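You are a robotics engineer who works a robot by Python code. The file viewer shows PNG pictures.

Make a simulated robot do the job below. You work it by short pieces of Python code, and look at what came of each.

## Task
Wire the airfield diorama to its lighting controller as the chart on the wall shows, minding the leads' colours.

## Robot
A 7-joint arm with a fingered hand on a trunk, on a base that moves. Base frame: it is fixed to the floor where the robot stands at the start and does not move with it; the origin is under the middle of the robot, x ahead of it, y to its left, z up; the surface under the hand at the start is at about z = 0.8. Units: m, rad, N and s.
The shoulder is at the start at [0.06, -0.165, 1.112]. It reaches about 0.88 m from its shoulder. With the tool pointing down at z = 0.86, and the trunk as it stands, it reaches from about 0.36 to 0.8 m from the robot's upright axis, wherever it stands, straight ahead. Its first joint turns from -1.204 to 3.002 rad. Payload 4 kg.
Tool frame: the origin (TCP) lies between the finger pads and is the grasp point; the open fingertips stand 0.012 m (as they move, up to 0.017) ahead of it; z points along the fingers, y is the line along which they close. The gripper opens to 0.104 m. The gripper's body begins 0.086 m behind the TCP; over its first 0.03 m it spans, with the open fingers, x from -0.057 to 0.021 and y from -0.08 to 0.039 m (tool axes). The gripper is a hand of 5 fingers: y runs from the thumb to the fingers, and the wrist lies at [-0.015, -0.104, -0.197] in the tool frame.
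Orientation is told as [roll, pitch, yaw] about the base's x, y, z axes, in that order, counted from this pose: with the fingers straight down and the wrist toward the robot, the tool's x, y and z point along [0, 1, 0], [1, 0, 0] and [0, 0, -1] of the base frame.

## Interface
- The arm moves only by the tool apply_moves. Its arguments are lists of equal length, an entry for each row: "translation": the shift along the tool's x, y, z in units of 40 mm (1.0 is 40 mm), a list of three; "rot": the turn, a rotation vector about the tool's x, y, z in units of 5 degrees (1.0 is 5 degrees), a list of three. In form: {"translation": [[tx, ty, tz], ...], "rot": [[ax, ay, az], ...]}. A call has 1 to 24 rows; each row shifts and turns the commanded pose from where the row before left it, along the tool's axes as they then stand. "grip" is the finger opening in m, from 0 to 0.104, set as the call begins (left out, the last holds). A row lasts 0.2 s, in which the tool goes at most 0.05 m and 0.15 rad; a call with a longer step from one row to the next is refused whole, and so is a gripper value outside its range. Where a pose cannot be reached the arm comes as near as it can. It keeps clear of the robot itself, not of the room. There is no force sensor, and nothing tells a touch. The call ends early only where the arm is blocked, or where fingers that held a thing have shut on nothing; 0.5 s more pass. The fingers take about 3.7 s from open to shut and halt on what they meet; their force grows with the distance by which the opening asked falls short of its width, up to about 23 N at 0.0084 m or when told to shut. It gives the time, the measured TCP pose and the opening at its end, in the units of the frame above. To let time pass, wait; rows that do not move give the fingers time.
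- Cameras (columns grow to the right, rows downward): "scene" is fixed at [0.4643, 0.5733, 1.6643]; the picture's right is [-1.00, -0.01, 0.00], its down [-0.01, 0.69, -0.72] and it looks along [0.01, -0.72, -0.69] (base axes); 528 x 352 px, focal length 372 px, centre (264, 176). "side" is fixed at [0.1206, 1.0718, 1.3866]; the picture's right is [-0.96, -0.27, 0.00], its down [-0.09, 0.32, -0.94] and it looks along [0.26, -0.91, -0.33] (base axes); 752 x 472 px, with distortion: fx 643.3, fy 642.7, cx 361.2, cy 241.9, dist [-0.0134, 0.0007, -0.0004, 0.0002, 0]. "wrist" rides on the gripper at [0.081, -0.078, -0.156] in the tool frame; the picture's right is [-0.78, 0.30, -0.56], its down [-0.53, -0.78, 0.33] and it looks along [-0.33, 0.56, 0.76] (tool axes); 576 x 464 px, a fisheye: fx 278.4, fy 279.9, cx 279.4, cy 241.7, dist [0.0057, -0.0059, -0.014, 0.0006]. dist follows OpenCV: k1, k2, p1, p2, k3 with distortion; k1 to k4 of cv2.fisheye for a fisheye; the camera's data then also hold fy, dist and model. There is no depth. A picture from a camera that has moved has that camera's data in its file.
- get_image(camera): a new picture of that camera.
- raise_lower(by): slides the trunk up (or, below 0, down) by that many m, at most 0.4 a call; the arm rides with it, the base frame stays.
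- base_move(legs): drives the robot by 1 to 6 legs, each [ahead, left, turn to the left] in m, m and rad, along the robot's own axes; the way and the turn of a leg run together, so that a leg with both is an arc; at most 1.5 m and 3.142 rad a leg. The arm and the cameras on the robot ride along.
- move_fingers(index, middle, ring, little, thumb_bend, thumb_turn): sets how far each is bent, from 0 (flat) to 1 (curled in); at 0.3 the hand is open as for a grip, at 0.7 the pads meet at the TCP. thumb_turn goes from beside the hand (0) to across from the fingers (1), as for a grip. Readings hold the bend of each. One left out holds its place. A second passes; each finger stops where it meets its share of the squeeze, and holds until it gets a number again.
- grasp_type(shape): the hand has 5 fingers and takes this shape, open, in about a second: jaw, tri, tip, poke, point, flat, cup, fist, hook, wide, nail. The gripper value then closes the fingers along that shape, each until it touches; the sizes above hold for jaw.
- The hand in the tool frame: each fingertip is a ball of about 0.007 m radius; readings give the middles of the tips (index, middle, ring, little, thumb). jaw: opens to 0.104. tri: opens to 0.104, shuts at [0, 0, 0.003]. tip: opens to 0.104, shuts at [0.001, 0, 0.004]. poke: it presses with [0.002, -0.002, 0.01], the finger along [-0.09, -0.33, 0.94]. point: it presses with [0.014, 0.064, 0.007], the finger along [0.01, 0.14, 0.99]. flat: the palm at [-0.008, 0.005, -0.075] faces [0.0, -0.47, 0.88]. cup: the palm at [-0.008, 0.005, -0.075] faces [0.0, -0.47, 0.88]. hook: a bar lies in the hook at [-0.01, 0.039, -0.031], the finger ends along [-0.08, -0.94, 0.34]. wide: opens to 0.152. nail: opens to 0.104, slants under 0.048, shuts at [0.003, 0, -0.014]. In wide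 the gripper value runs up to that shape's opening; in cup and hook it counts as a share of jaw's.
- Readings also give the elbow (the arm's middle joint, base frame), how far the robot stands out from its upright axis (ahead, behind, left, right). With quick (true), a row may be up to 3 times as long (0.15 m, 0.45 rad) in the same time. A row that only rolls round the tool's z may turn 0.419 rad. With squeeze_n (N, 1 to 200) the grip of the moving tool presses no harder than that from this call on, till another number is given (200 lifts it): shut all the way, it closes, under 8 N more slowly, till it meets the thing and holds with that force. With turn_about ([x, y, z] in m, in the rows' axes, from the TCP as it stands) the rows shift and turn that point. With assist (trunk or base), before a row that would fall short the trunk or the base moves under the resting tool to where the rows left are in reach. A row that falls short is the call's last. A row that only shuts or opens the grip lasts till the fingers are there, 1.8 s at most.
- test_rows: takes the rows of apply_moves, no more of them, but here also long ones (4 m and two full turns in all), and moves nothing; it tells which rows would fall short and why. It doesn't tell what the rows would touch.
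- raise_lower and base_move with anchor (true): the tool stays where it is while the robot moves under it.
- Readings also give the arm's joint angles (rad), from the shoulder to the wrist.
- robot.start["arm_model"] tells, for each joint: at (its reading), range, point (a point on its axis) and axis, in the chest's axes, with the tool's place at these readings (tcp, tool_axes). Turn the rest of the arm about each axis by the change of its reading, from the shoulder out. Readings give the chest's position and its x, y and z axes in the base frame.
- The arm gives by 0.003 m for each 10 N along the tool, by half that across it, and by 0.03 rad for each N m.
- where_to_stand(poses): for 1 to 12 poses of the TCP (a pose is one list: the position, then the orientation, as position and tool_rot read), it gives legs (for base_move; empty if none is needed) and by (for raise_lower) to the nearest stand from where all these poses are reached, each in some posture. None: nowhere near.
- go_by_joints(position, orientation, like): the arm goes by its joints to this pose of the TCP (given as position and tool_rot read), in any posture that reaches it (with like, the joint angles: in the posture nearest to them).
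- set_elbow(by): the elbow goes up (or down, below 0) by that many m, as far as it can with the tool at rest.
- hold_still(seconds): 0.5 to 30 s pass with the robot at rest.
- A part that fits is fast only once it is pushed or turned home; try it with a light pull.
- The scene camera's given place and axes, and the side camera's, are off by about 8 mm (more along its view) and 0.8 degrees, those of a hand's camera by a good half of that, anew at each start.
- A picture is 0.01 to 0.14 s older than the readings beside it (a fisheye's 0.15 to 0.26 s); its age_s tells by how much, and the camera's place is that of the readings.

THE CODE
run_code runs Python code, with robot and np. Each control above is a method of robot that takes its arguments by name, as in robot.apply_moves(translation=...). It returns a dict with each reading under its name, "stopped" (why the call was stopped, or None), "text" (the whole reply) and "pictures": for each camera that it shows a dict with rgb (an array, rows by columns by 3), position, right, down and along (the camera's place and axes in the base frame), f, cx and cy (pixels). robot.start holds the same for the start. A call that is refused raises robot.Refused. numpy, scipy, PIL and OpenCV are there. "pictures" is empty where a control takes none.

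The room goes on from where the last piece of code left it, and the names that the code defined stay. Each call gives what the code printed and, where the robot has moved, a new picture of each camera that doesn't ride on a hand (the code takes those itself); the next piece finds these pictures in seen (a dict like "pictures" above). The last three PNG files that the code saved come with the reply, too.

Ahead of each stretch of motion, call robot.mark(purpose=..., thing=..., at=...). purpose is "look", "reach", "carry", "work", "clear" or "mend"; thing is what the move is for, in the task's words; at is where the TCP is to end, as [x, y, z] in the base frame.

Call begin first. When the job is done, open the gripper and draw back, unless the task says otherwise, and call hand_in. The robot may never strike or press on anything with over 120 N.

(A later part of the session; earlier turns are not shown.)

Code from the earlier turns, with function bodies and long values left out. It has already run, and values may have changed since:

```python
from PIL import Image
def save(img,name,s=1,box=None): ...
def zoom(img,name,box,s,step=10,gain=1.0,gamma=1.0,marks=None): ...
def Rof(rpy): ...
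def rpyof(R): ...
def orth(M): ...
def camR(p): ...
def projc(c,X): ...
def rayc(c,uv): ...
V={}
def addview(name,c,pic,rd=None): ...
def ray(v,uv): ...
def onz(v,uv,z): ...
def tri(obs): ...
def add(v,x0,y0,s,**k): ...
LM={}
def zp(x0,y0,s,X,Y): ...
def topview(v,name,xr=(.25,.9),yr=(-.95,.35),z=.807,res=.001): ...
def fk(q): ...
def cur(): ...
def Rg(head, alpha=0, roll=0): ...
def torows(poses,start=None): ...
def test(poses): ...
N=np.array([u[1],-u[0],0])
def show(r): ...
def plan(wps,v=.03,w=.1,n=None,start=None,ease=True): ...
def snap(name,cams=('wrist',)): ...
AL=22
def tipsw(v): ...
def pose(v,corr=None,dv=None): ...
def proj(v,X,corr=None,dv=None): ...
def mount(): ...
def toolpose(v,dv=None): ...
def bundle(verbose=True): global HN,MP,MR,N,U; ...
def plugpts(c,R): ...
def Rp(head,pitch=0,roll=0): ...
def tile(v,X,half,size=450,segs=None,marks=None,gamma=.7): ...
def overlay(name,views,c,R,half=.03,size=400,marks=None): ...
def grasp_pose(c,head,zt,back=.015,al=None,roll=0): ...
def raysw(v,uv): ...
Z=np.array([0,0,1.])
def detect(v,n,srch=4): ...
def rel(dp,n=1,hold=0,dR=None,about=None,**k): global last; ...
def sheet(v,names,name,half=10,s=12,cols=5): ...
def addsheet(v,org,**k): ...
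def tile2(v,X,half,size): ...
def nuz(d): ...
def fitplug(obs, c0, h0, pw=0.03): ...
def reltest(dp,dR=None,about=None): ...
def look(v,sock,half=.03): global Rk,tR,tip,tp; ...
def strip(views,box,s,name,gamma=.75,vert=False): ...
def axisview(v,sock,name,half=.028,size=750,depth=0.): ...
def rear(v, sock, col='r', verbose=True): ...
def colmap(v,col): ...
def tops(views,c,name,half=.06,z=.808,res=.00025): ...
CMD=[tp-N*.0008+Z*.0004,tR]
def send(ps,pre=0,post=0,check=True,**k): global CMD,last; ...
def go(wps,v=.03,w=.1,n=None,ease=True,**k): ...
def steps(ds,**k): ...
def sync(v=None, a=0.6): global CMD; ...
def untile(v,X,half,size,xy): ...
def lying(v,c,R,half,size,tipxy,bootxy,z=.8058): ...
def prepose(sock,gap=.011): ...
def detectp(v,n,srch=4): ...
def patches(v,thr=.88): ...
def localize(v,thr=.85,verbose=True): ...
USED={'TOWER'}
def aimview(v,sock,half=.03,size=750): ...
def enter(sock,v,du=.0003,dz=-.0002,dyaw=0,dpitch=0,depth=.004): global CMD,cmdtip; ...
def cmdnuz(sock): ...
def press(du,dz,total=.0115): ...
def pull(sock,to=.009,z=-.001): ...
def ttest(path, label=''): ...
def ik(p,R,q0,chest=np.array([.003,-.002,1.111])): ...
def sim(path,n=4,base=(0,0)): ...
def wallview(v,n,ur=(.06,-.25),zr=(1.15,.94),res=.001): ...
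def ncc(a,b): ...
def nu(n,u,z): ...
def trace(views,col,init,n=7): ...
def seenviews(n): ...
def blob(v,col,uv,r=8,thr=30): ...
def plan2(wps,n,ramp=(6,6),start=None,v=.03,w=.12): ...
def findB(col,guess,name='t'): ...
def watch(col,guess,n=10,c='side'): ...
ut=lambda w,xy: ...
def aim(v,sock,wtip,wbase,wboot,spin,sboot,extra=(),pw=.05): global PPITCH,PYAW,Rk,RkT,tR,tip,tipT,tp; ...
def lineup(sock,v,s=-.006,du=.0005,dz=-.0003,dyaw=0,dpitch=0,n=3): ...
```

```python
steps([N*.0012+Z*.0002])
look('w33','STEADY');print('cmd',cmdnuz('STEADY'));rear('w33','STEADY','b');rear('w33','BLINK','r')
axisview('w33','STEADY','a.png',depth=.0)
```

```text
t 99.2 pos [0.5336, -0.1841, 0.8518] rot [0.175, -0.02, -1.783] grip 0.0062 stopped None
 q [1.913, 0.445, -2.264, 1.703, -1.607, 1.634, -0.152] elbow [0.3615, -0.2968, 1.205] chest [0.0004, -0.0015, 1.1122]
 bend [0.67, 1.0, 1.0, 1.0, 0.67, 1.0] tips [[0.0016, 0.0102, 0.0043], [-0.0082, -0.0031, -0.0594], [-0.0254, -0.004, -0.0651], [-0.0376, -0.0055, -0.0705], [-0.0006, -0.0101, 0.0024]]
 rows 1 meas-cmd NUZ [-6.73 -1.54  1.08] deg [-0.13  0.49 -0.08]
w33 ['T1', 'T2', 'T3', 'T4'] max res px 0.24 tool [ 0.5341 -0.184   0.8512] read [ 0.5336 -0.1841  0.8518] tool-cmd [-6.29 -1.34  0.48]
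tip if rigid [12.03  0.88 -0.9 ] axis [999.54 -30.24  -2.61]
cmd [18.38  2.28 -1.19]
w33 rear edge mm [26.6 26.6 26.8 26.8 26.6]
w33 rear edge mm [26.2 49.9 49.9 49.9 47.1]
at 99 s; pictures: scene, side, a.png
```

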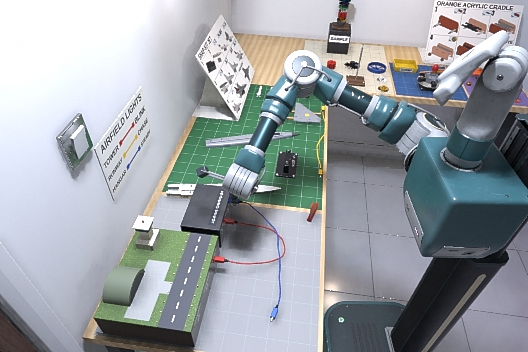

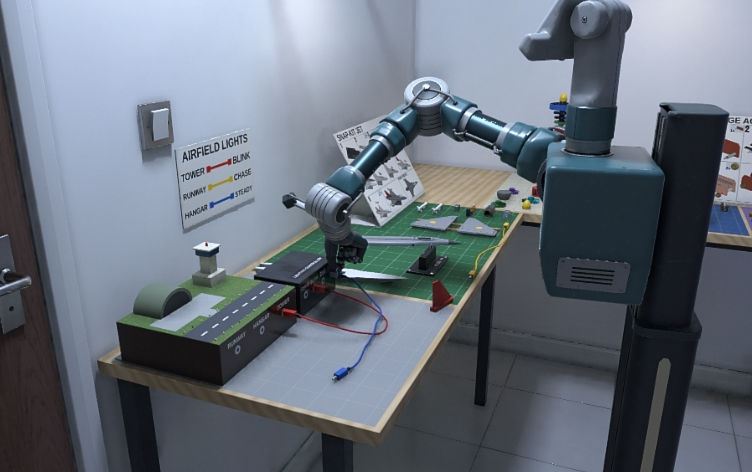

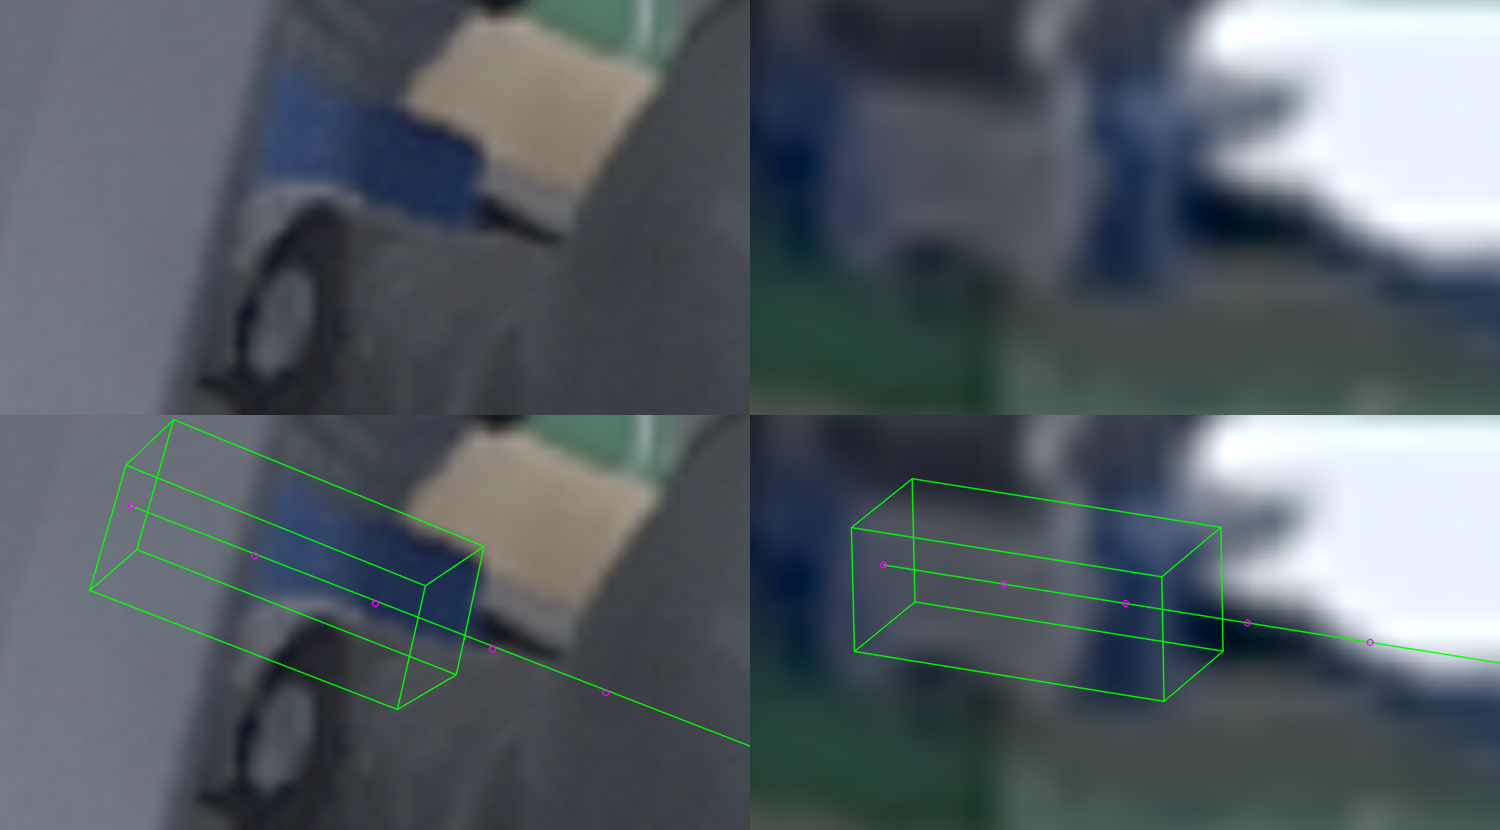

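```python
pull('STEADY',.0097,-.0008)
look('w34','STEADY');print('cmd',cmdnuz('STEADY'));rear('w34','STEADY','b');USED.add('STEADY')
cb=tri({'w34_side':blob('w34_side','b',(340,373)),'w34_scene':blob('w34_scene','b',(273,313))});print(cb)
hb=68;cU=np.r_[cb[:2],.8058]+Rp(hb)[:,0]*.0128
overlay('a.png',['w34_side','w34_scene'],cU,Rp(hb),half=.04,size=500)
```

```text
t 99.9 pos [0.533, -0.1835, 0.8506] rot [0.183, -0.015, -1.779] grip 0.0061 stopped None
 q [1.92, 0.454, -2.264, 1.73, -1.614, 1.634, -0.131] elbow [0.3594, -0.2994, 1.2057] chest [0.0019, -0.001, 1.1101]
 bend [0.67, 1.0, 1.0, 1.0, 0.67, 1.0] tips [[0.0016, 0.0102, 0.0043], [-0.0082, -0.0031, -0.0594], [-0.0254, -0.004, -0.0651], [-0.0376, -0.0055, -0.0705], [0.0001, -0.0101, 0.0022]]
 rows 3 meas-cmd NUZ [ 1.28 -1.02 -0.51] deg [ 0.05 -0.02  0.16]
w34 ['T1', 'T2', 'T3', 'T4'] max res px 0.25 tool [ 0.533  -0.1839  0.8508] read [ 0.533  -0.1835  0.8506] tool-cmd [ 1.28 -1.38 -0.33]
tip if rigid [10.98  0.93 -1.13] axis [999.6  -27.74   5.06]
cmd [ 9.7   2.28 -0.8 ]
w34 rear edge mm [26.5 26.9 26.9 26.8 26.5]
[0.4196 0.1495 0.8098]
at 100 s; pictures: scene, side, a.png
```

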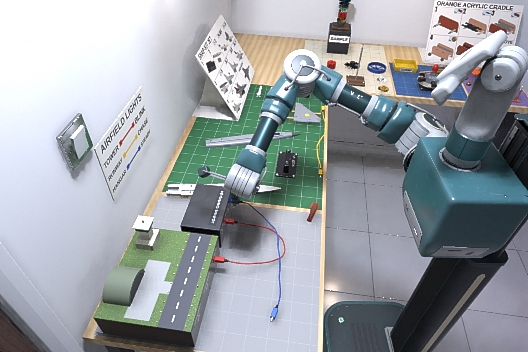

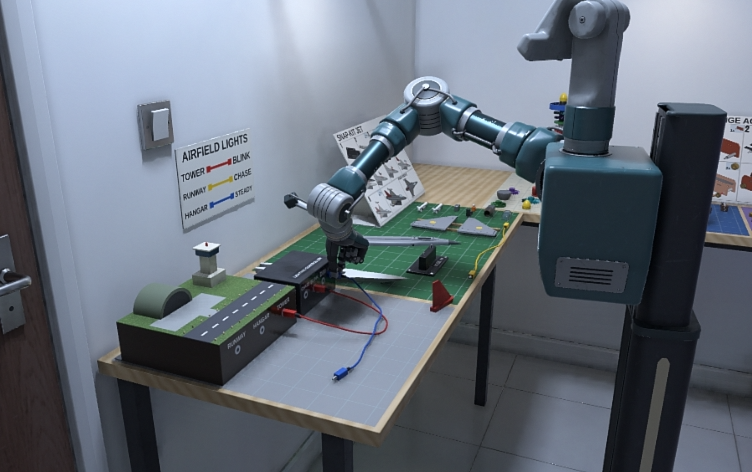

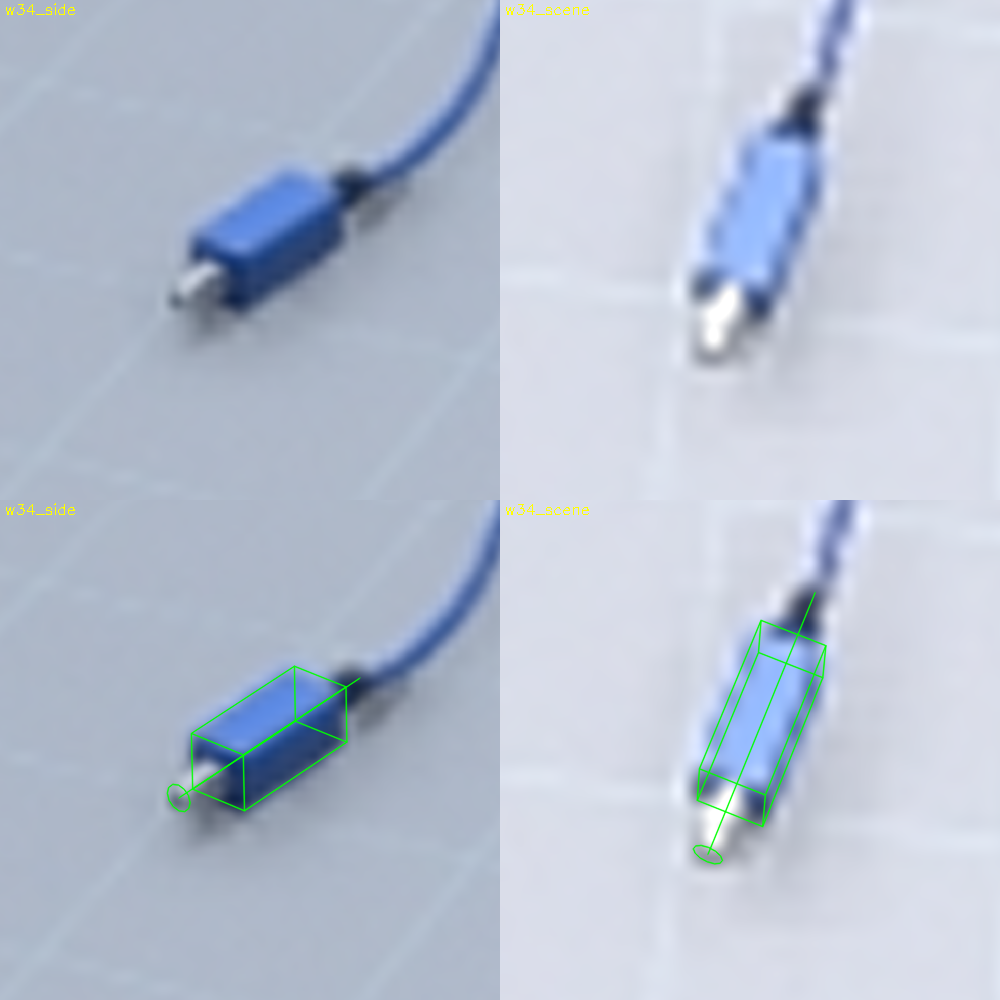

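```python
up=CMD[0]-N*.022+Z*.035
gp=grasp_pose(cU,hb,.8082,back=.0145)
robot.mark(purpose='clear',thing='blue plug in STEADY',at=up.tolist())
go([(up,Rg(-10,AL))],v=.015,pre=1,grip=.026)
snap('w35');localize('w35');rear('w35','STEADY','b');sync('w35')
robot.mark(purpose='reach',thing='blue lead, second plug',at=gp[0].tolist())
go([([.465,-.02,.915],Rg(28,AL)),(gp[0]+[.003,-.015,.055],Rg(hb-3,AL)),(gp[0]+Z*.022,gp[1])],v=.03,w=.12)
snap('w36',('wrist','scene','side'));localize('w36')
overlay('a.png',['w36','w36_side','w36_scene'],cU,Rp(hb),half=.035,size=500)
Image.fromarray(np.hstack([tile('w35',LM[s]-N*.02,.03,500) for s in('STEADY','BLINK')]+[tile('w36',LM['STEADY']-N*.02,.03,500)])).save('b.png')
zoom(V['w36']['rgb'],'c.png',(0,0,576,464),2,step=50,gamma=.7)
```

```text
t 102.2 pos [0.5111, -0.1795, 0.8863] rot [0.387, 0.0, -1.743] grip 0.0271 stopped None
 q [2.035, 0.489, -2.286, 1.979, -1.726, 1.634, 0.112] elbow [0.3381, -0.3098, 1.2401] chest [0.0024, -0.0008, 1.1098]
 bend [0.59, 0.93, 0.95, 0.96, 0.6, 1.0] tips [[-0.0004, 0.0194, 0.0037], [-0.0084, -0.0037, -0.047], [-0.0252, -0.0065, -0.0542], [-0.0373, -0.0078, -0.0615], [0.0004, -0.0211, 0.0027]]
 rows 5 meas-cmd NUZ [1.04 0.08 0.19] deg [-0.03 -0.17  0.13]
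w35 ['T0', 'T1', 'T2', 'T3', 'T4'] max res px 0.2 tool [ 0.5106 -0.1792  0.8863] read [ 0.5111 -0.1795  0.8863] tool-cmd [0.5  0.29 0.16]
w35 rear edge mm [26.6 26.6 26.6 26.7 39.4]
t 105.8 pos [0.419, 0.1471, 0.8344] rot [0.381, -0.006, -0.389] grip 0.0271 stopped None
 q [1.81, -0.01, -2.08, 2.087, -2.288, 1.407, -0.326] elbow [0.3938, -0.1461, 1.1794] chest [0.0017, -0.0009, 1.111]
 bend [0.59, 0.93, 0.95, 0.96, 0.6, 1.0] tips [[-0.0004, 0.0194, 0.0037], [-0.0084, -0.0037, -0.047], [-0.0252, -0.0065, -0.0542], [-0.0373, -0.0078, -0.0615], [0.0004, -0.0211, 0.0027]]
 rows 15 meas-cmd NUZ [-0.89  0.98  0.49] deg [-0.29 -0.25 -0.29]
w36 ['RUNWAY', 'HANGAR', 'CHASE', 'DIM', 'd1', 'd2', 'd3', 'd4', 'd5', 'd6', 'd7', 'd8'] max res px 0.17 tool [0.4197 0.1477 0.8339] read [0.419  0.1471 0.8344] tool-cmd [-0.31  1.71  0.01]
at 106 s; pictures: scene, side, a.png, b.png, c.png
```

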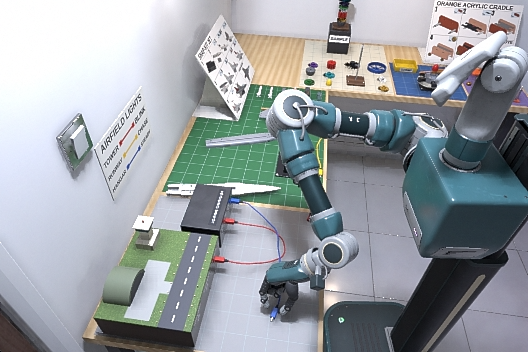

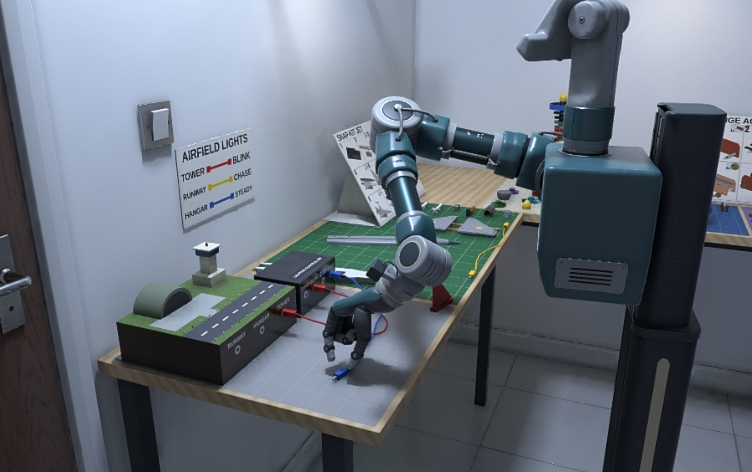

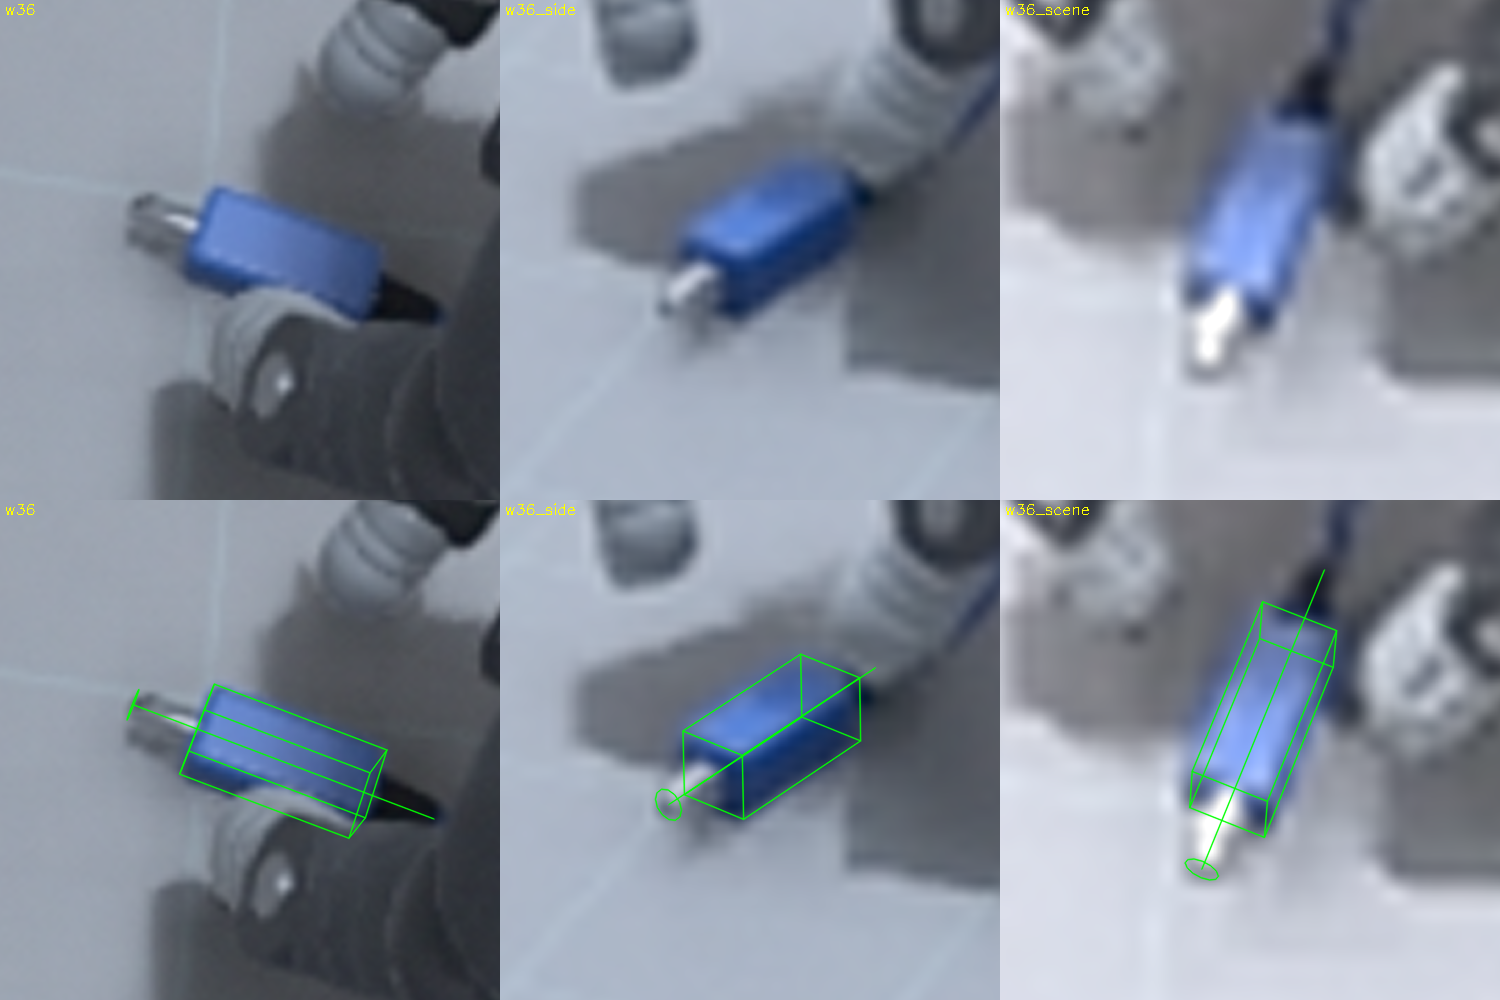

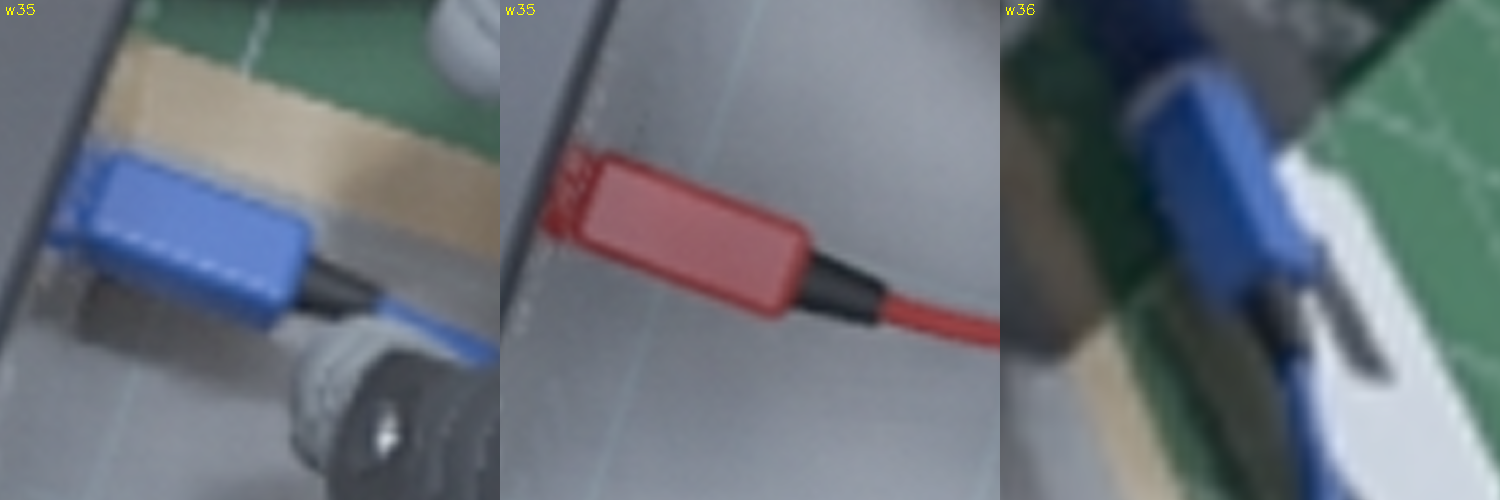

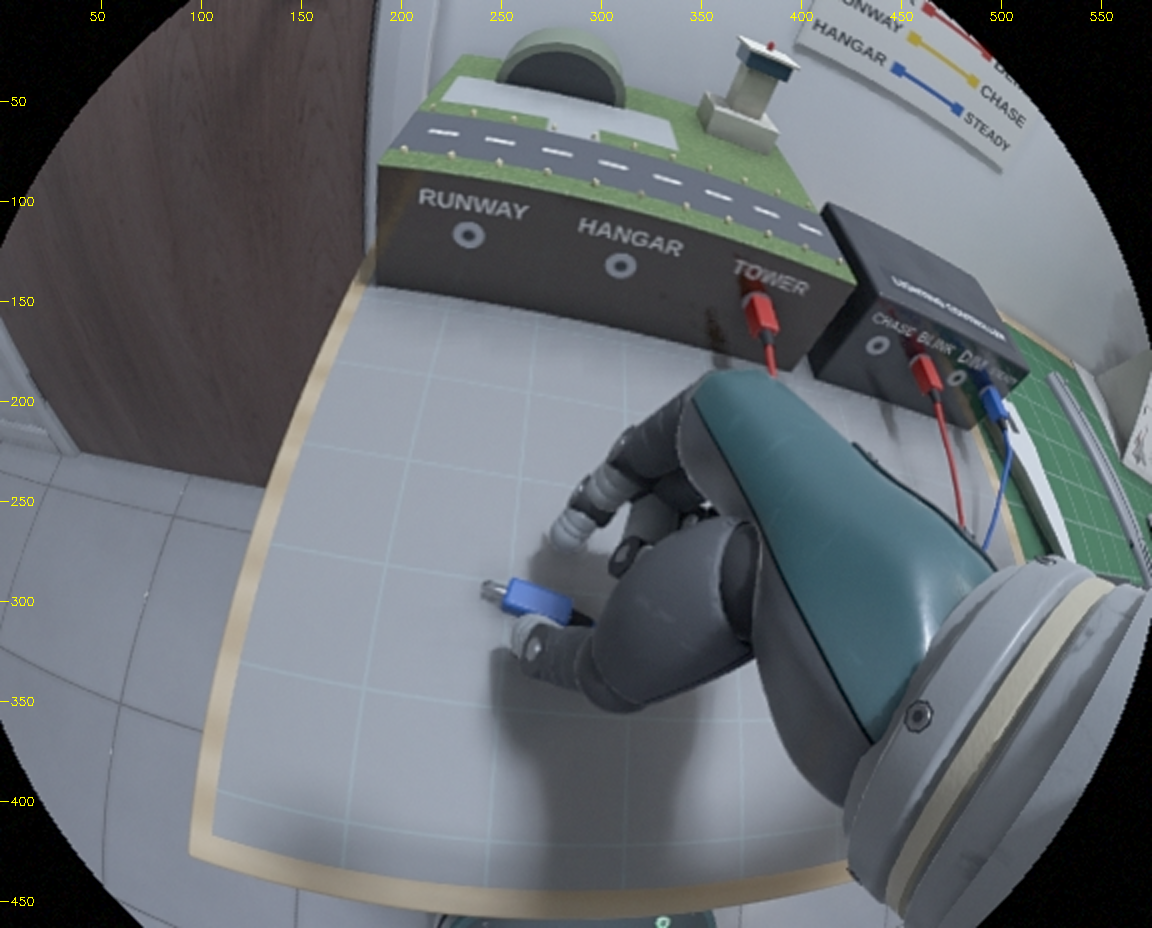

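```python
cU,hb=lying('w36',cU,Rp(hb),.035,500,(133,204),(437,317))
sync('w36',.8)
gp=grasp_pose(cU,hb,.8081,back=.0148);print(gp[0])
go([gp],v=.01,n=4)
send([],pre=1,grip=0.0,squeeze_n=15,check=False)
snap('w37',('wrist','scene','side'));localize('w37')
strip(['w24','w37'],(230,260,310,320),9,'b.png')
```

```text
len 0.0453488976482682 head 68.42172178769708 front [0.4245 0.1613 0.8058]
[0.4199 0.1456 0.8118]
t 107.0 pos [0.4207, 0.1424, 0.812] rot [0.38, 0.007, -0.377] grip 0.0275 stopped None
 q [1.717, 0.021, -2.084, 2.068, -2.363, 1.422, -0.361] elbow [0.3993, -0.1578, 1.1487] chest [0.0032, -0.0009, 1.1113]
 bend [0.59, 0.93, 0.95, 0.96, 0.6, 1.0] tips [[-0.0004, 0.0194, 0.0037], [-0.0084, -0.0037, -0.047], [-0.0252, -0.0065, -0.0542], [-0.0373, -0.0078, -0.0615], [0.0004, -0.0211, 0.0027]]
 rows 4 meas-cmd NUZ [ 1.26 -3.06  0.19] deg [-0.06  0.46 -0.02]
t 108.7 pos [0.4211, 0.1425, 0.8115] rot [0.38, 0.007, -0.38] grip 0.0095 stopped None
 q [1.717, 0.021, -2.084, 2.066, -2.363, 1.422, -0.361] elbow [0.3993, -0.1578, 1.1487] chest [0.0033, -0.0008, 1.1113]
 bend [0.67, 0.97, 0.99, 1.0, 0.66, 1.0] tips [[0.001, 0.0103, 0.0034], [-0.0078, -0.0048, -0.0531], [-0.0255, -0.0067, -0.0605], [-0.0361, -0.0083, -0.0668], [0.0006, -0.0121, 0.002]]
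 rows 1 meas-cmd NUZ [ 1.64 -2.91 -0.31] deg [-0.06  0.46 -0.19]
w37 ['RUNWAY', 'HANGAR', 'CHASE', 'DIM', 'd1', 'd2', 'd3', 'd4', 'd5', 'd6', 'd7', 'd8'] max res px 0.29 tool [0.4215 0.1448 0.8119] read [0.4211 0.1425 0.8115] tool-cmd [ 1.69 -0.59  0.07]
at 109 s; pictures: scene, side, b.png
```

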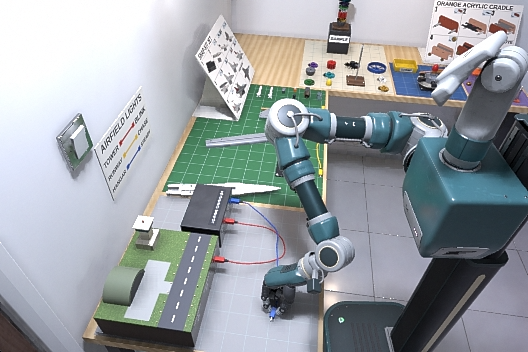

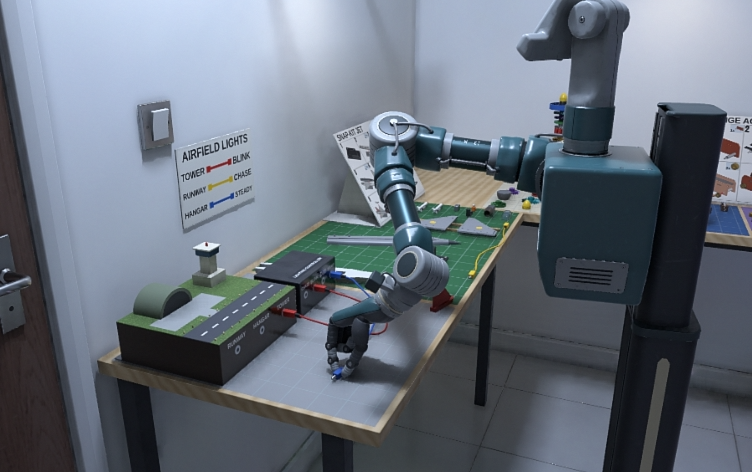

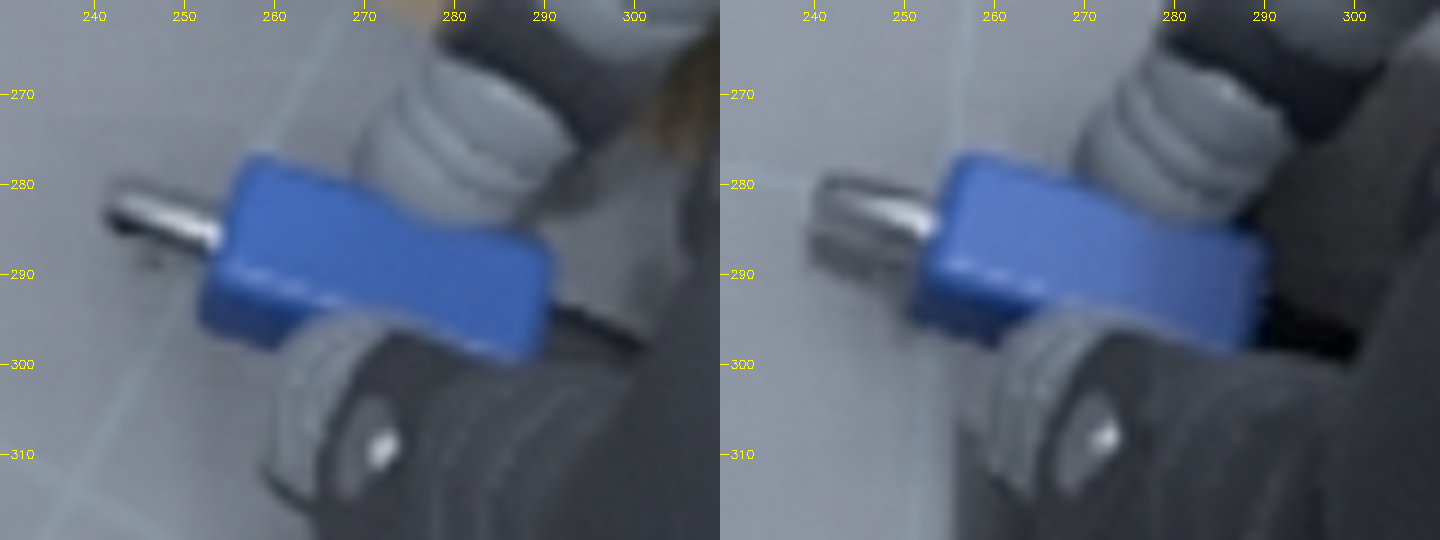

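```python
tipT=np.array([.022,-.0017,.0163]);RkT=Rg(0,AL).T@Rp(4.5)
sync('w37',.5)
robot.mark(purpose='carry',thing='blue lead, second plug, to HANGAR',at=prepose('HANGAR',-.009)[0].tolist())
path=[(CMD[0]+[.004,-.006,.03],Rg(hb-5,AL)),(nu(.465,.17,.868),Rg(25,AL)),prepose('HANGAR',.03),prepose('HANGAR')]
ttest([(p,R,0) for p,R in path+[prepose('HANGAR',-.018)]])
go(path,v=.02,w=.11)
look('w38','HANGAR',half=.035)
ut=aimview('w38','HANGAR',.035)
```

```text
every row is in reach
t 113.2 pos [0.5479, 0.1073, 0.8508] rot [0.385, 0.002, -1.78] grip 0.0072 stopped None
 q [1.546, -0.218, -1.801, 1.119, -1.854, 2.005, 0.059] elbow [0.3892, -0.072, 1.0976] chest [0.0033, -0.0007, 1.1098]
 bend [0.67, 1.0, 1.0, 1.0, 0.67, 1.0] tips [[0.0024, 0.0107, 0.0042], [-0.0079, -0.0023, -0.0591], [-0.025, -0.0055, -0.0661], [-0.0373, -0.0062, -0.0707], [0.0006, -0.0121, 0.002]]
 rows 18 meas-cmd NUZ [ 0.05 -0.72 -0.24] deg [ 0.1  -0.08  0.02]
w38 ['T0', 'T1', 'T2', 'T3', 'T4', 'd1', 'd2', 'd3', 'd4', 'd5', 'd6', 'd7', 'd8'] max res px 0.28 tool [0.5487 0.1081 0.8506] read [0.5479 0.1073 0.8508] tool-cmd [ 0.74  0.22 -0.4 ]
tip if rigid [-10.25   0.25  -0.36] axis [1000.      0.71    1.59]
at 113 s; pictures: scene, side, a.png
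```

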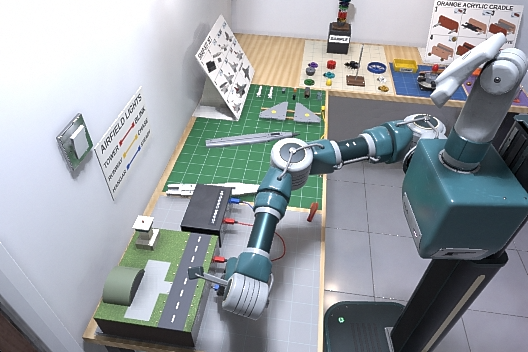

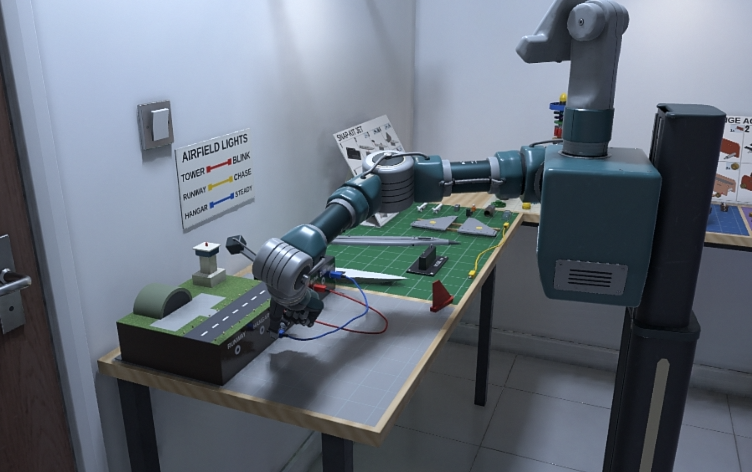

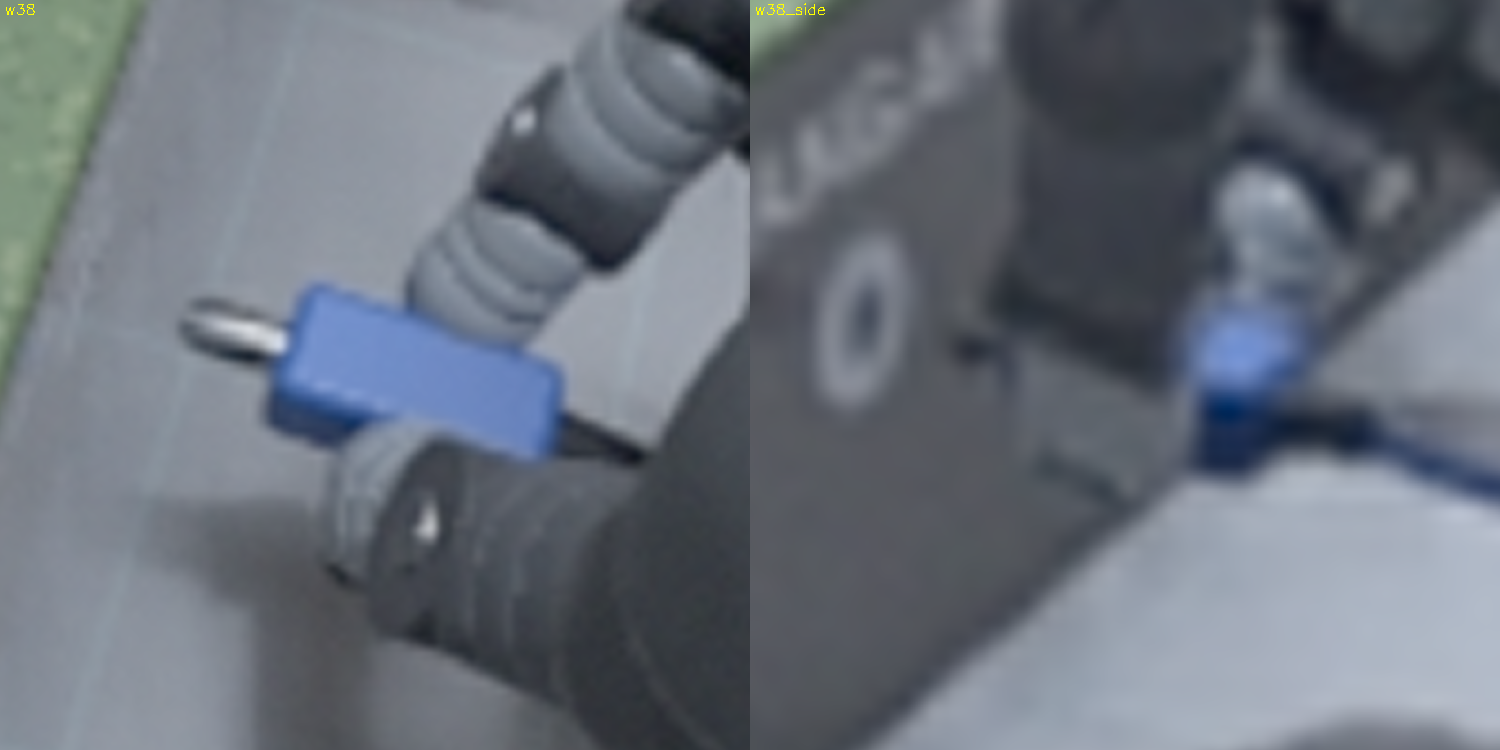

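```python
aim('w38','HANGAR',(181,317),(275,343),(603,446),(985,352),(1325,427),pw=.2)
```

```text
res [ 0.2 -0.7  0.7 -0.2  0.1 -0.   0.2] sd [0.281  0.425  0.8383 1.1183 1.9912]
yaw 0.2284780222615037 pitch 0.9104007859877741 tip [-9.2  -0.27 -0.74] tipT [ 0.0229 -0.0013  0.0171] tips in plug frame [-15.1249  -9.9888   4.6016] [-15.7263  12.9372   5.9994]
at 113 s; pictures: a.png
```

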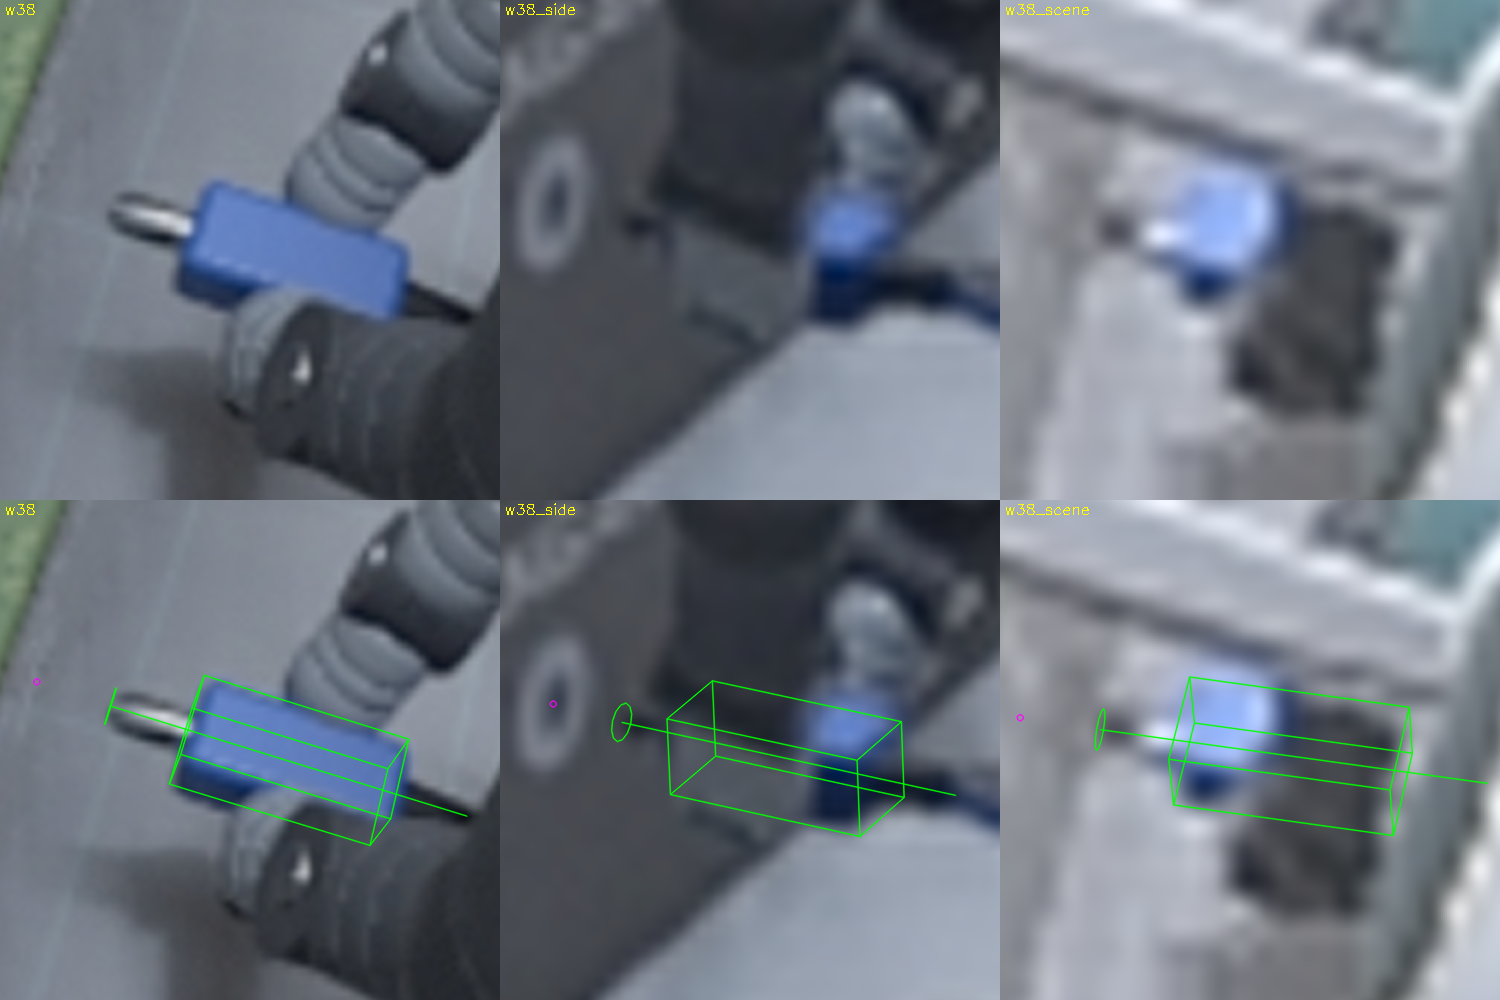

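```python
enter('HANGAR','w38',du=.0005,dz=-.0006)
look('w39','HANGAR');print('cmd',cmdnuz('HANGAR'));rear('w38','HANGAR','b');rear('w39','HANGAR','b')
axisview('w39','HANGAR','a.png',depth=.007)
```

```text
t 114.9 pos [0.5602, 0.1064, 0.8501] rot [0.385, 0.002, -1.78] grip 0.0078 stopped None
 q [1.546, -0.23, -1.81, 1.063, -1.864, 1.986, 0.014] elbow [0.3844, -0.0671, 1.0972] chest [0.0029, -0.0008, 1.1098]
 bend [0.68, 1.0, 1.0, 1.0, 0.67, 1.0] tips [[0.0003, 0.0099, 0.0044], [-0.0079, -0.0023, -0.0591], [-0.025, -0.0055, -0.0661], [-0.0373, -0.0062, -0.0707], [0.0006, -0.0121, 0.002]]
 rows 6 meas-cmd NUZ [-1.58 -1.   -0.68] deg [ 0.05  0.02 -0.02]
w39 ['T0', 'T1', 'T2', 'T3', 'T4', 'd1', 'd2', 'd3', 'd4', 'd5', 'd6', 'd7', 'd8'] max res px 0.29 tool [0.5604 0.1067 0.8502] read [0.5602 0.1064 0.8501] tool-cmd [-1.43 -0.7  -0.53]
tip if rigid [ 2.56 -0.2  -1.17] axis [999.89   3.97  14.39]
cmd [ 4.   0.5 -0.6]
w38 rear edge mm [45. 45. 45. 45. 45.]
w39 rear edge mm [34.1 34.1 34.1 34.  34. ]
at 115 s; pictures: scene, side, a.png
```

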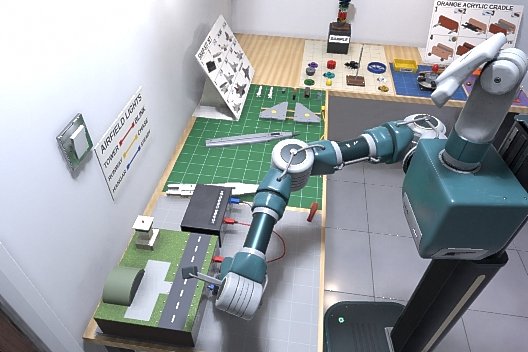

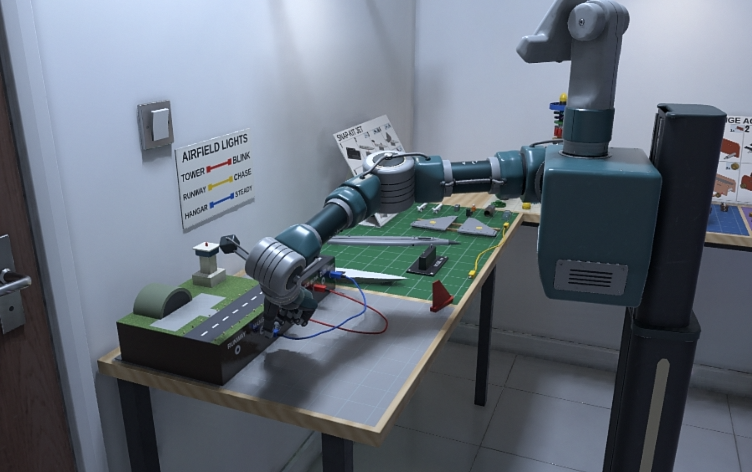

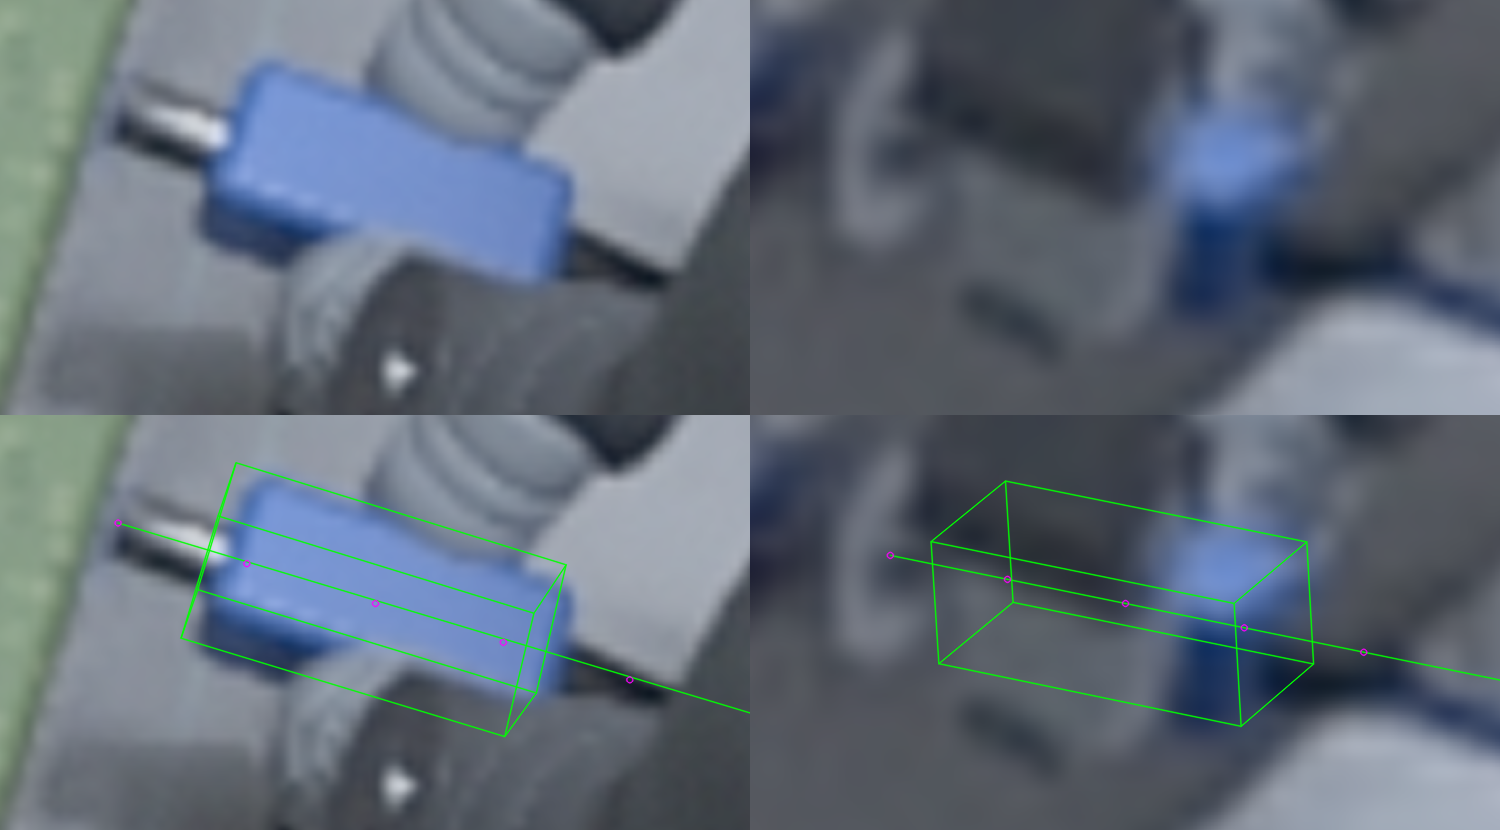

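```python
steps([Z*.001+N*.0003,Z*.0004+N*.0012,N*.0015])
look('w40','HANGAR');print('cmd',cmdnuz('HANGAR'));rear('w40','HANGAR','b')
axisview('w40','HANGAR','a.png',depth=.0055)
```

```text
t 115.9 pos [0.5631, 0.1051, 0.8515] rot [0.382, 0.003, -1.781] grip 0.0068 stopped None
 q [1.515, -0.229, -1.777, 1.047, -1.916, 2.002, -0.005] elbow [0.385, -0.0708, 1.0916] chest [0.0022, 0.0002, 1.1139]
 bend [0.68, 1.0, 1.0, 1.0, 0.67, 1.0] tips [[0.0003, 0.0099, 0.0044], [-0.0079, -0.0023, -0.0591], [-0.025, -0.0055, -0.0661], [-0.0373, -0.0062, -0.0707], [0.0009, -0.011, 0.0026]]
 rows 3 meas-cmd NUZ [-1.53 -1.91 -0.68] deg [ 0.14  0.17 -0.07]
w40 ['T0', 'T1', 'T2', 'T3', 'T4', 'd1', 'd2', 'd3', 'd4', 'd5', 'd6', 'd7', 'd8'] max res px 0.28 tool [0.5625 0.1065 0.852 ] read [0.5631 0.1051 0.8515] tool-cmd [-2.35 -0.57 -0.17]
tip if rigid [ 4.62 -0.06  0.53] axis [999.92   4.35  12.09]
cmd [7.  0.5 0.8]
w40 rear edge mm [32.5 32.5 32.5 32.5 32.5]
at 116 s; pictures: scene, side, a.png
```

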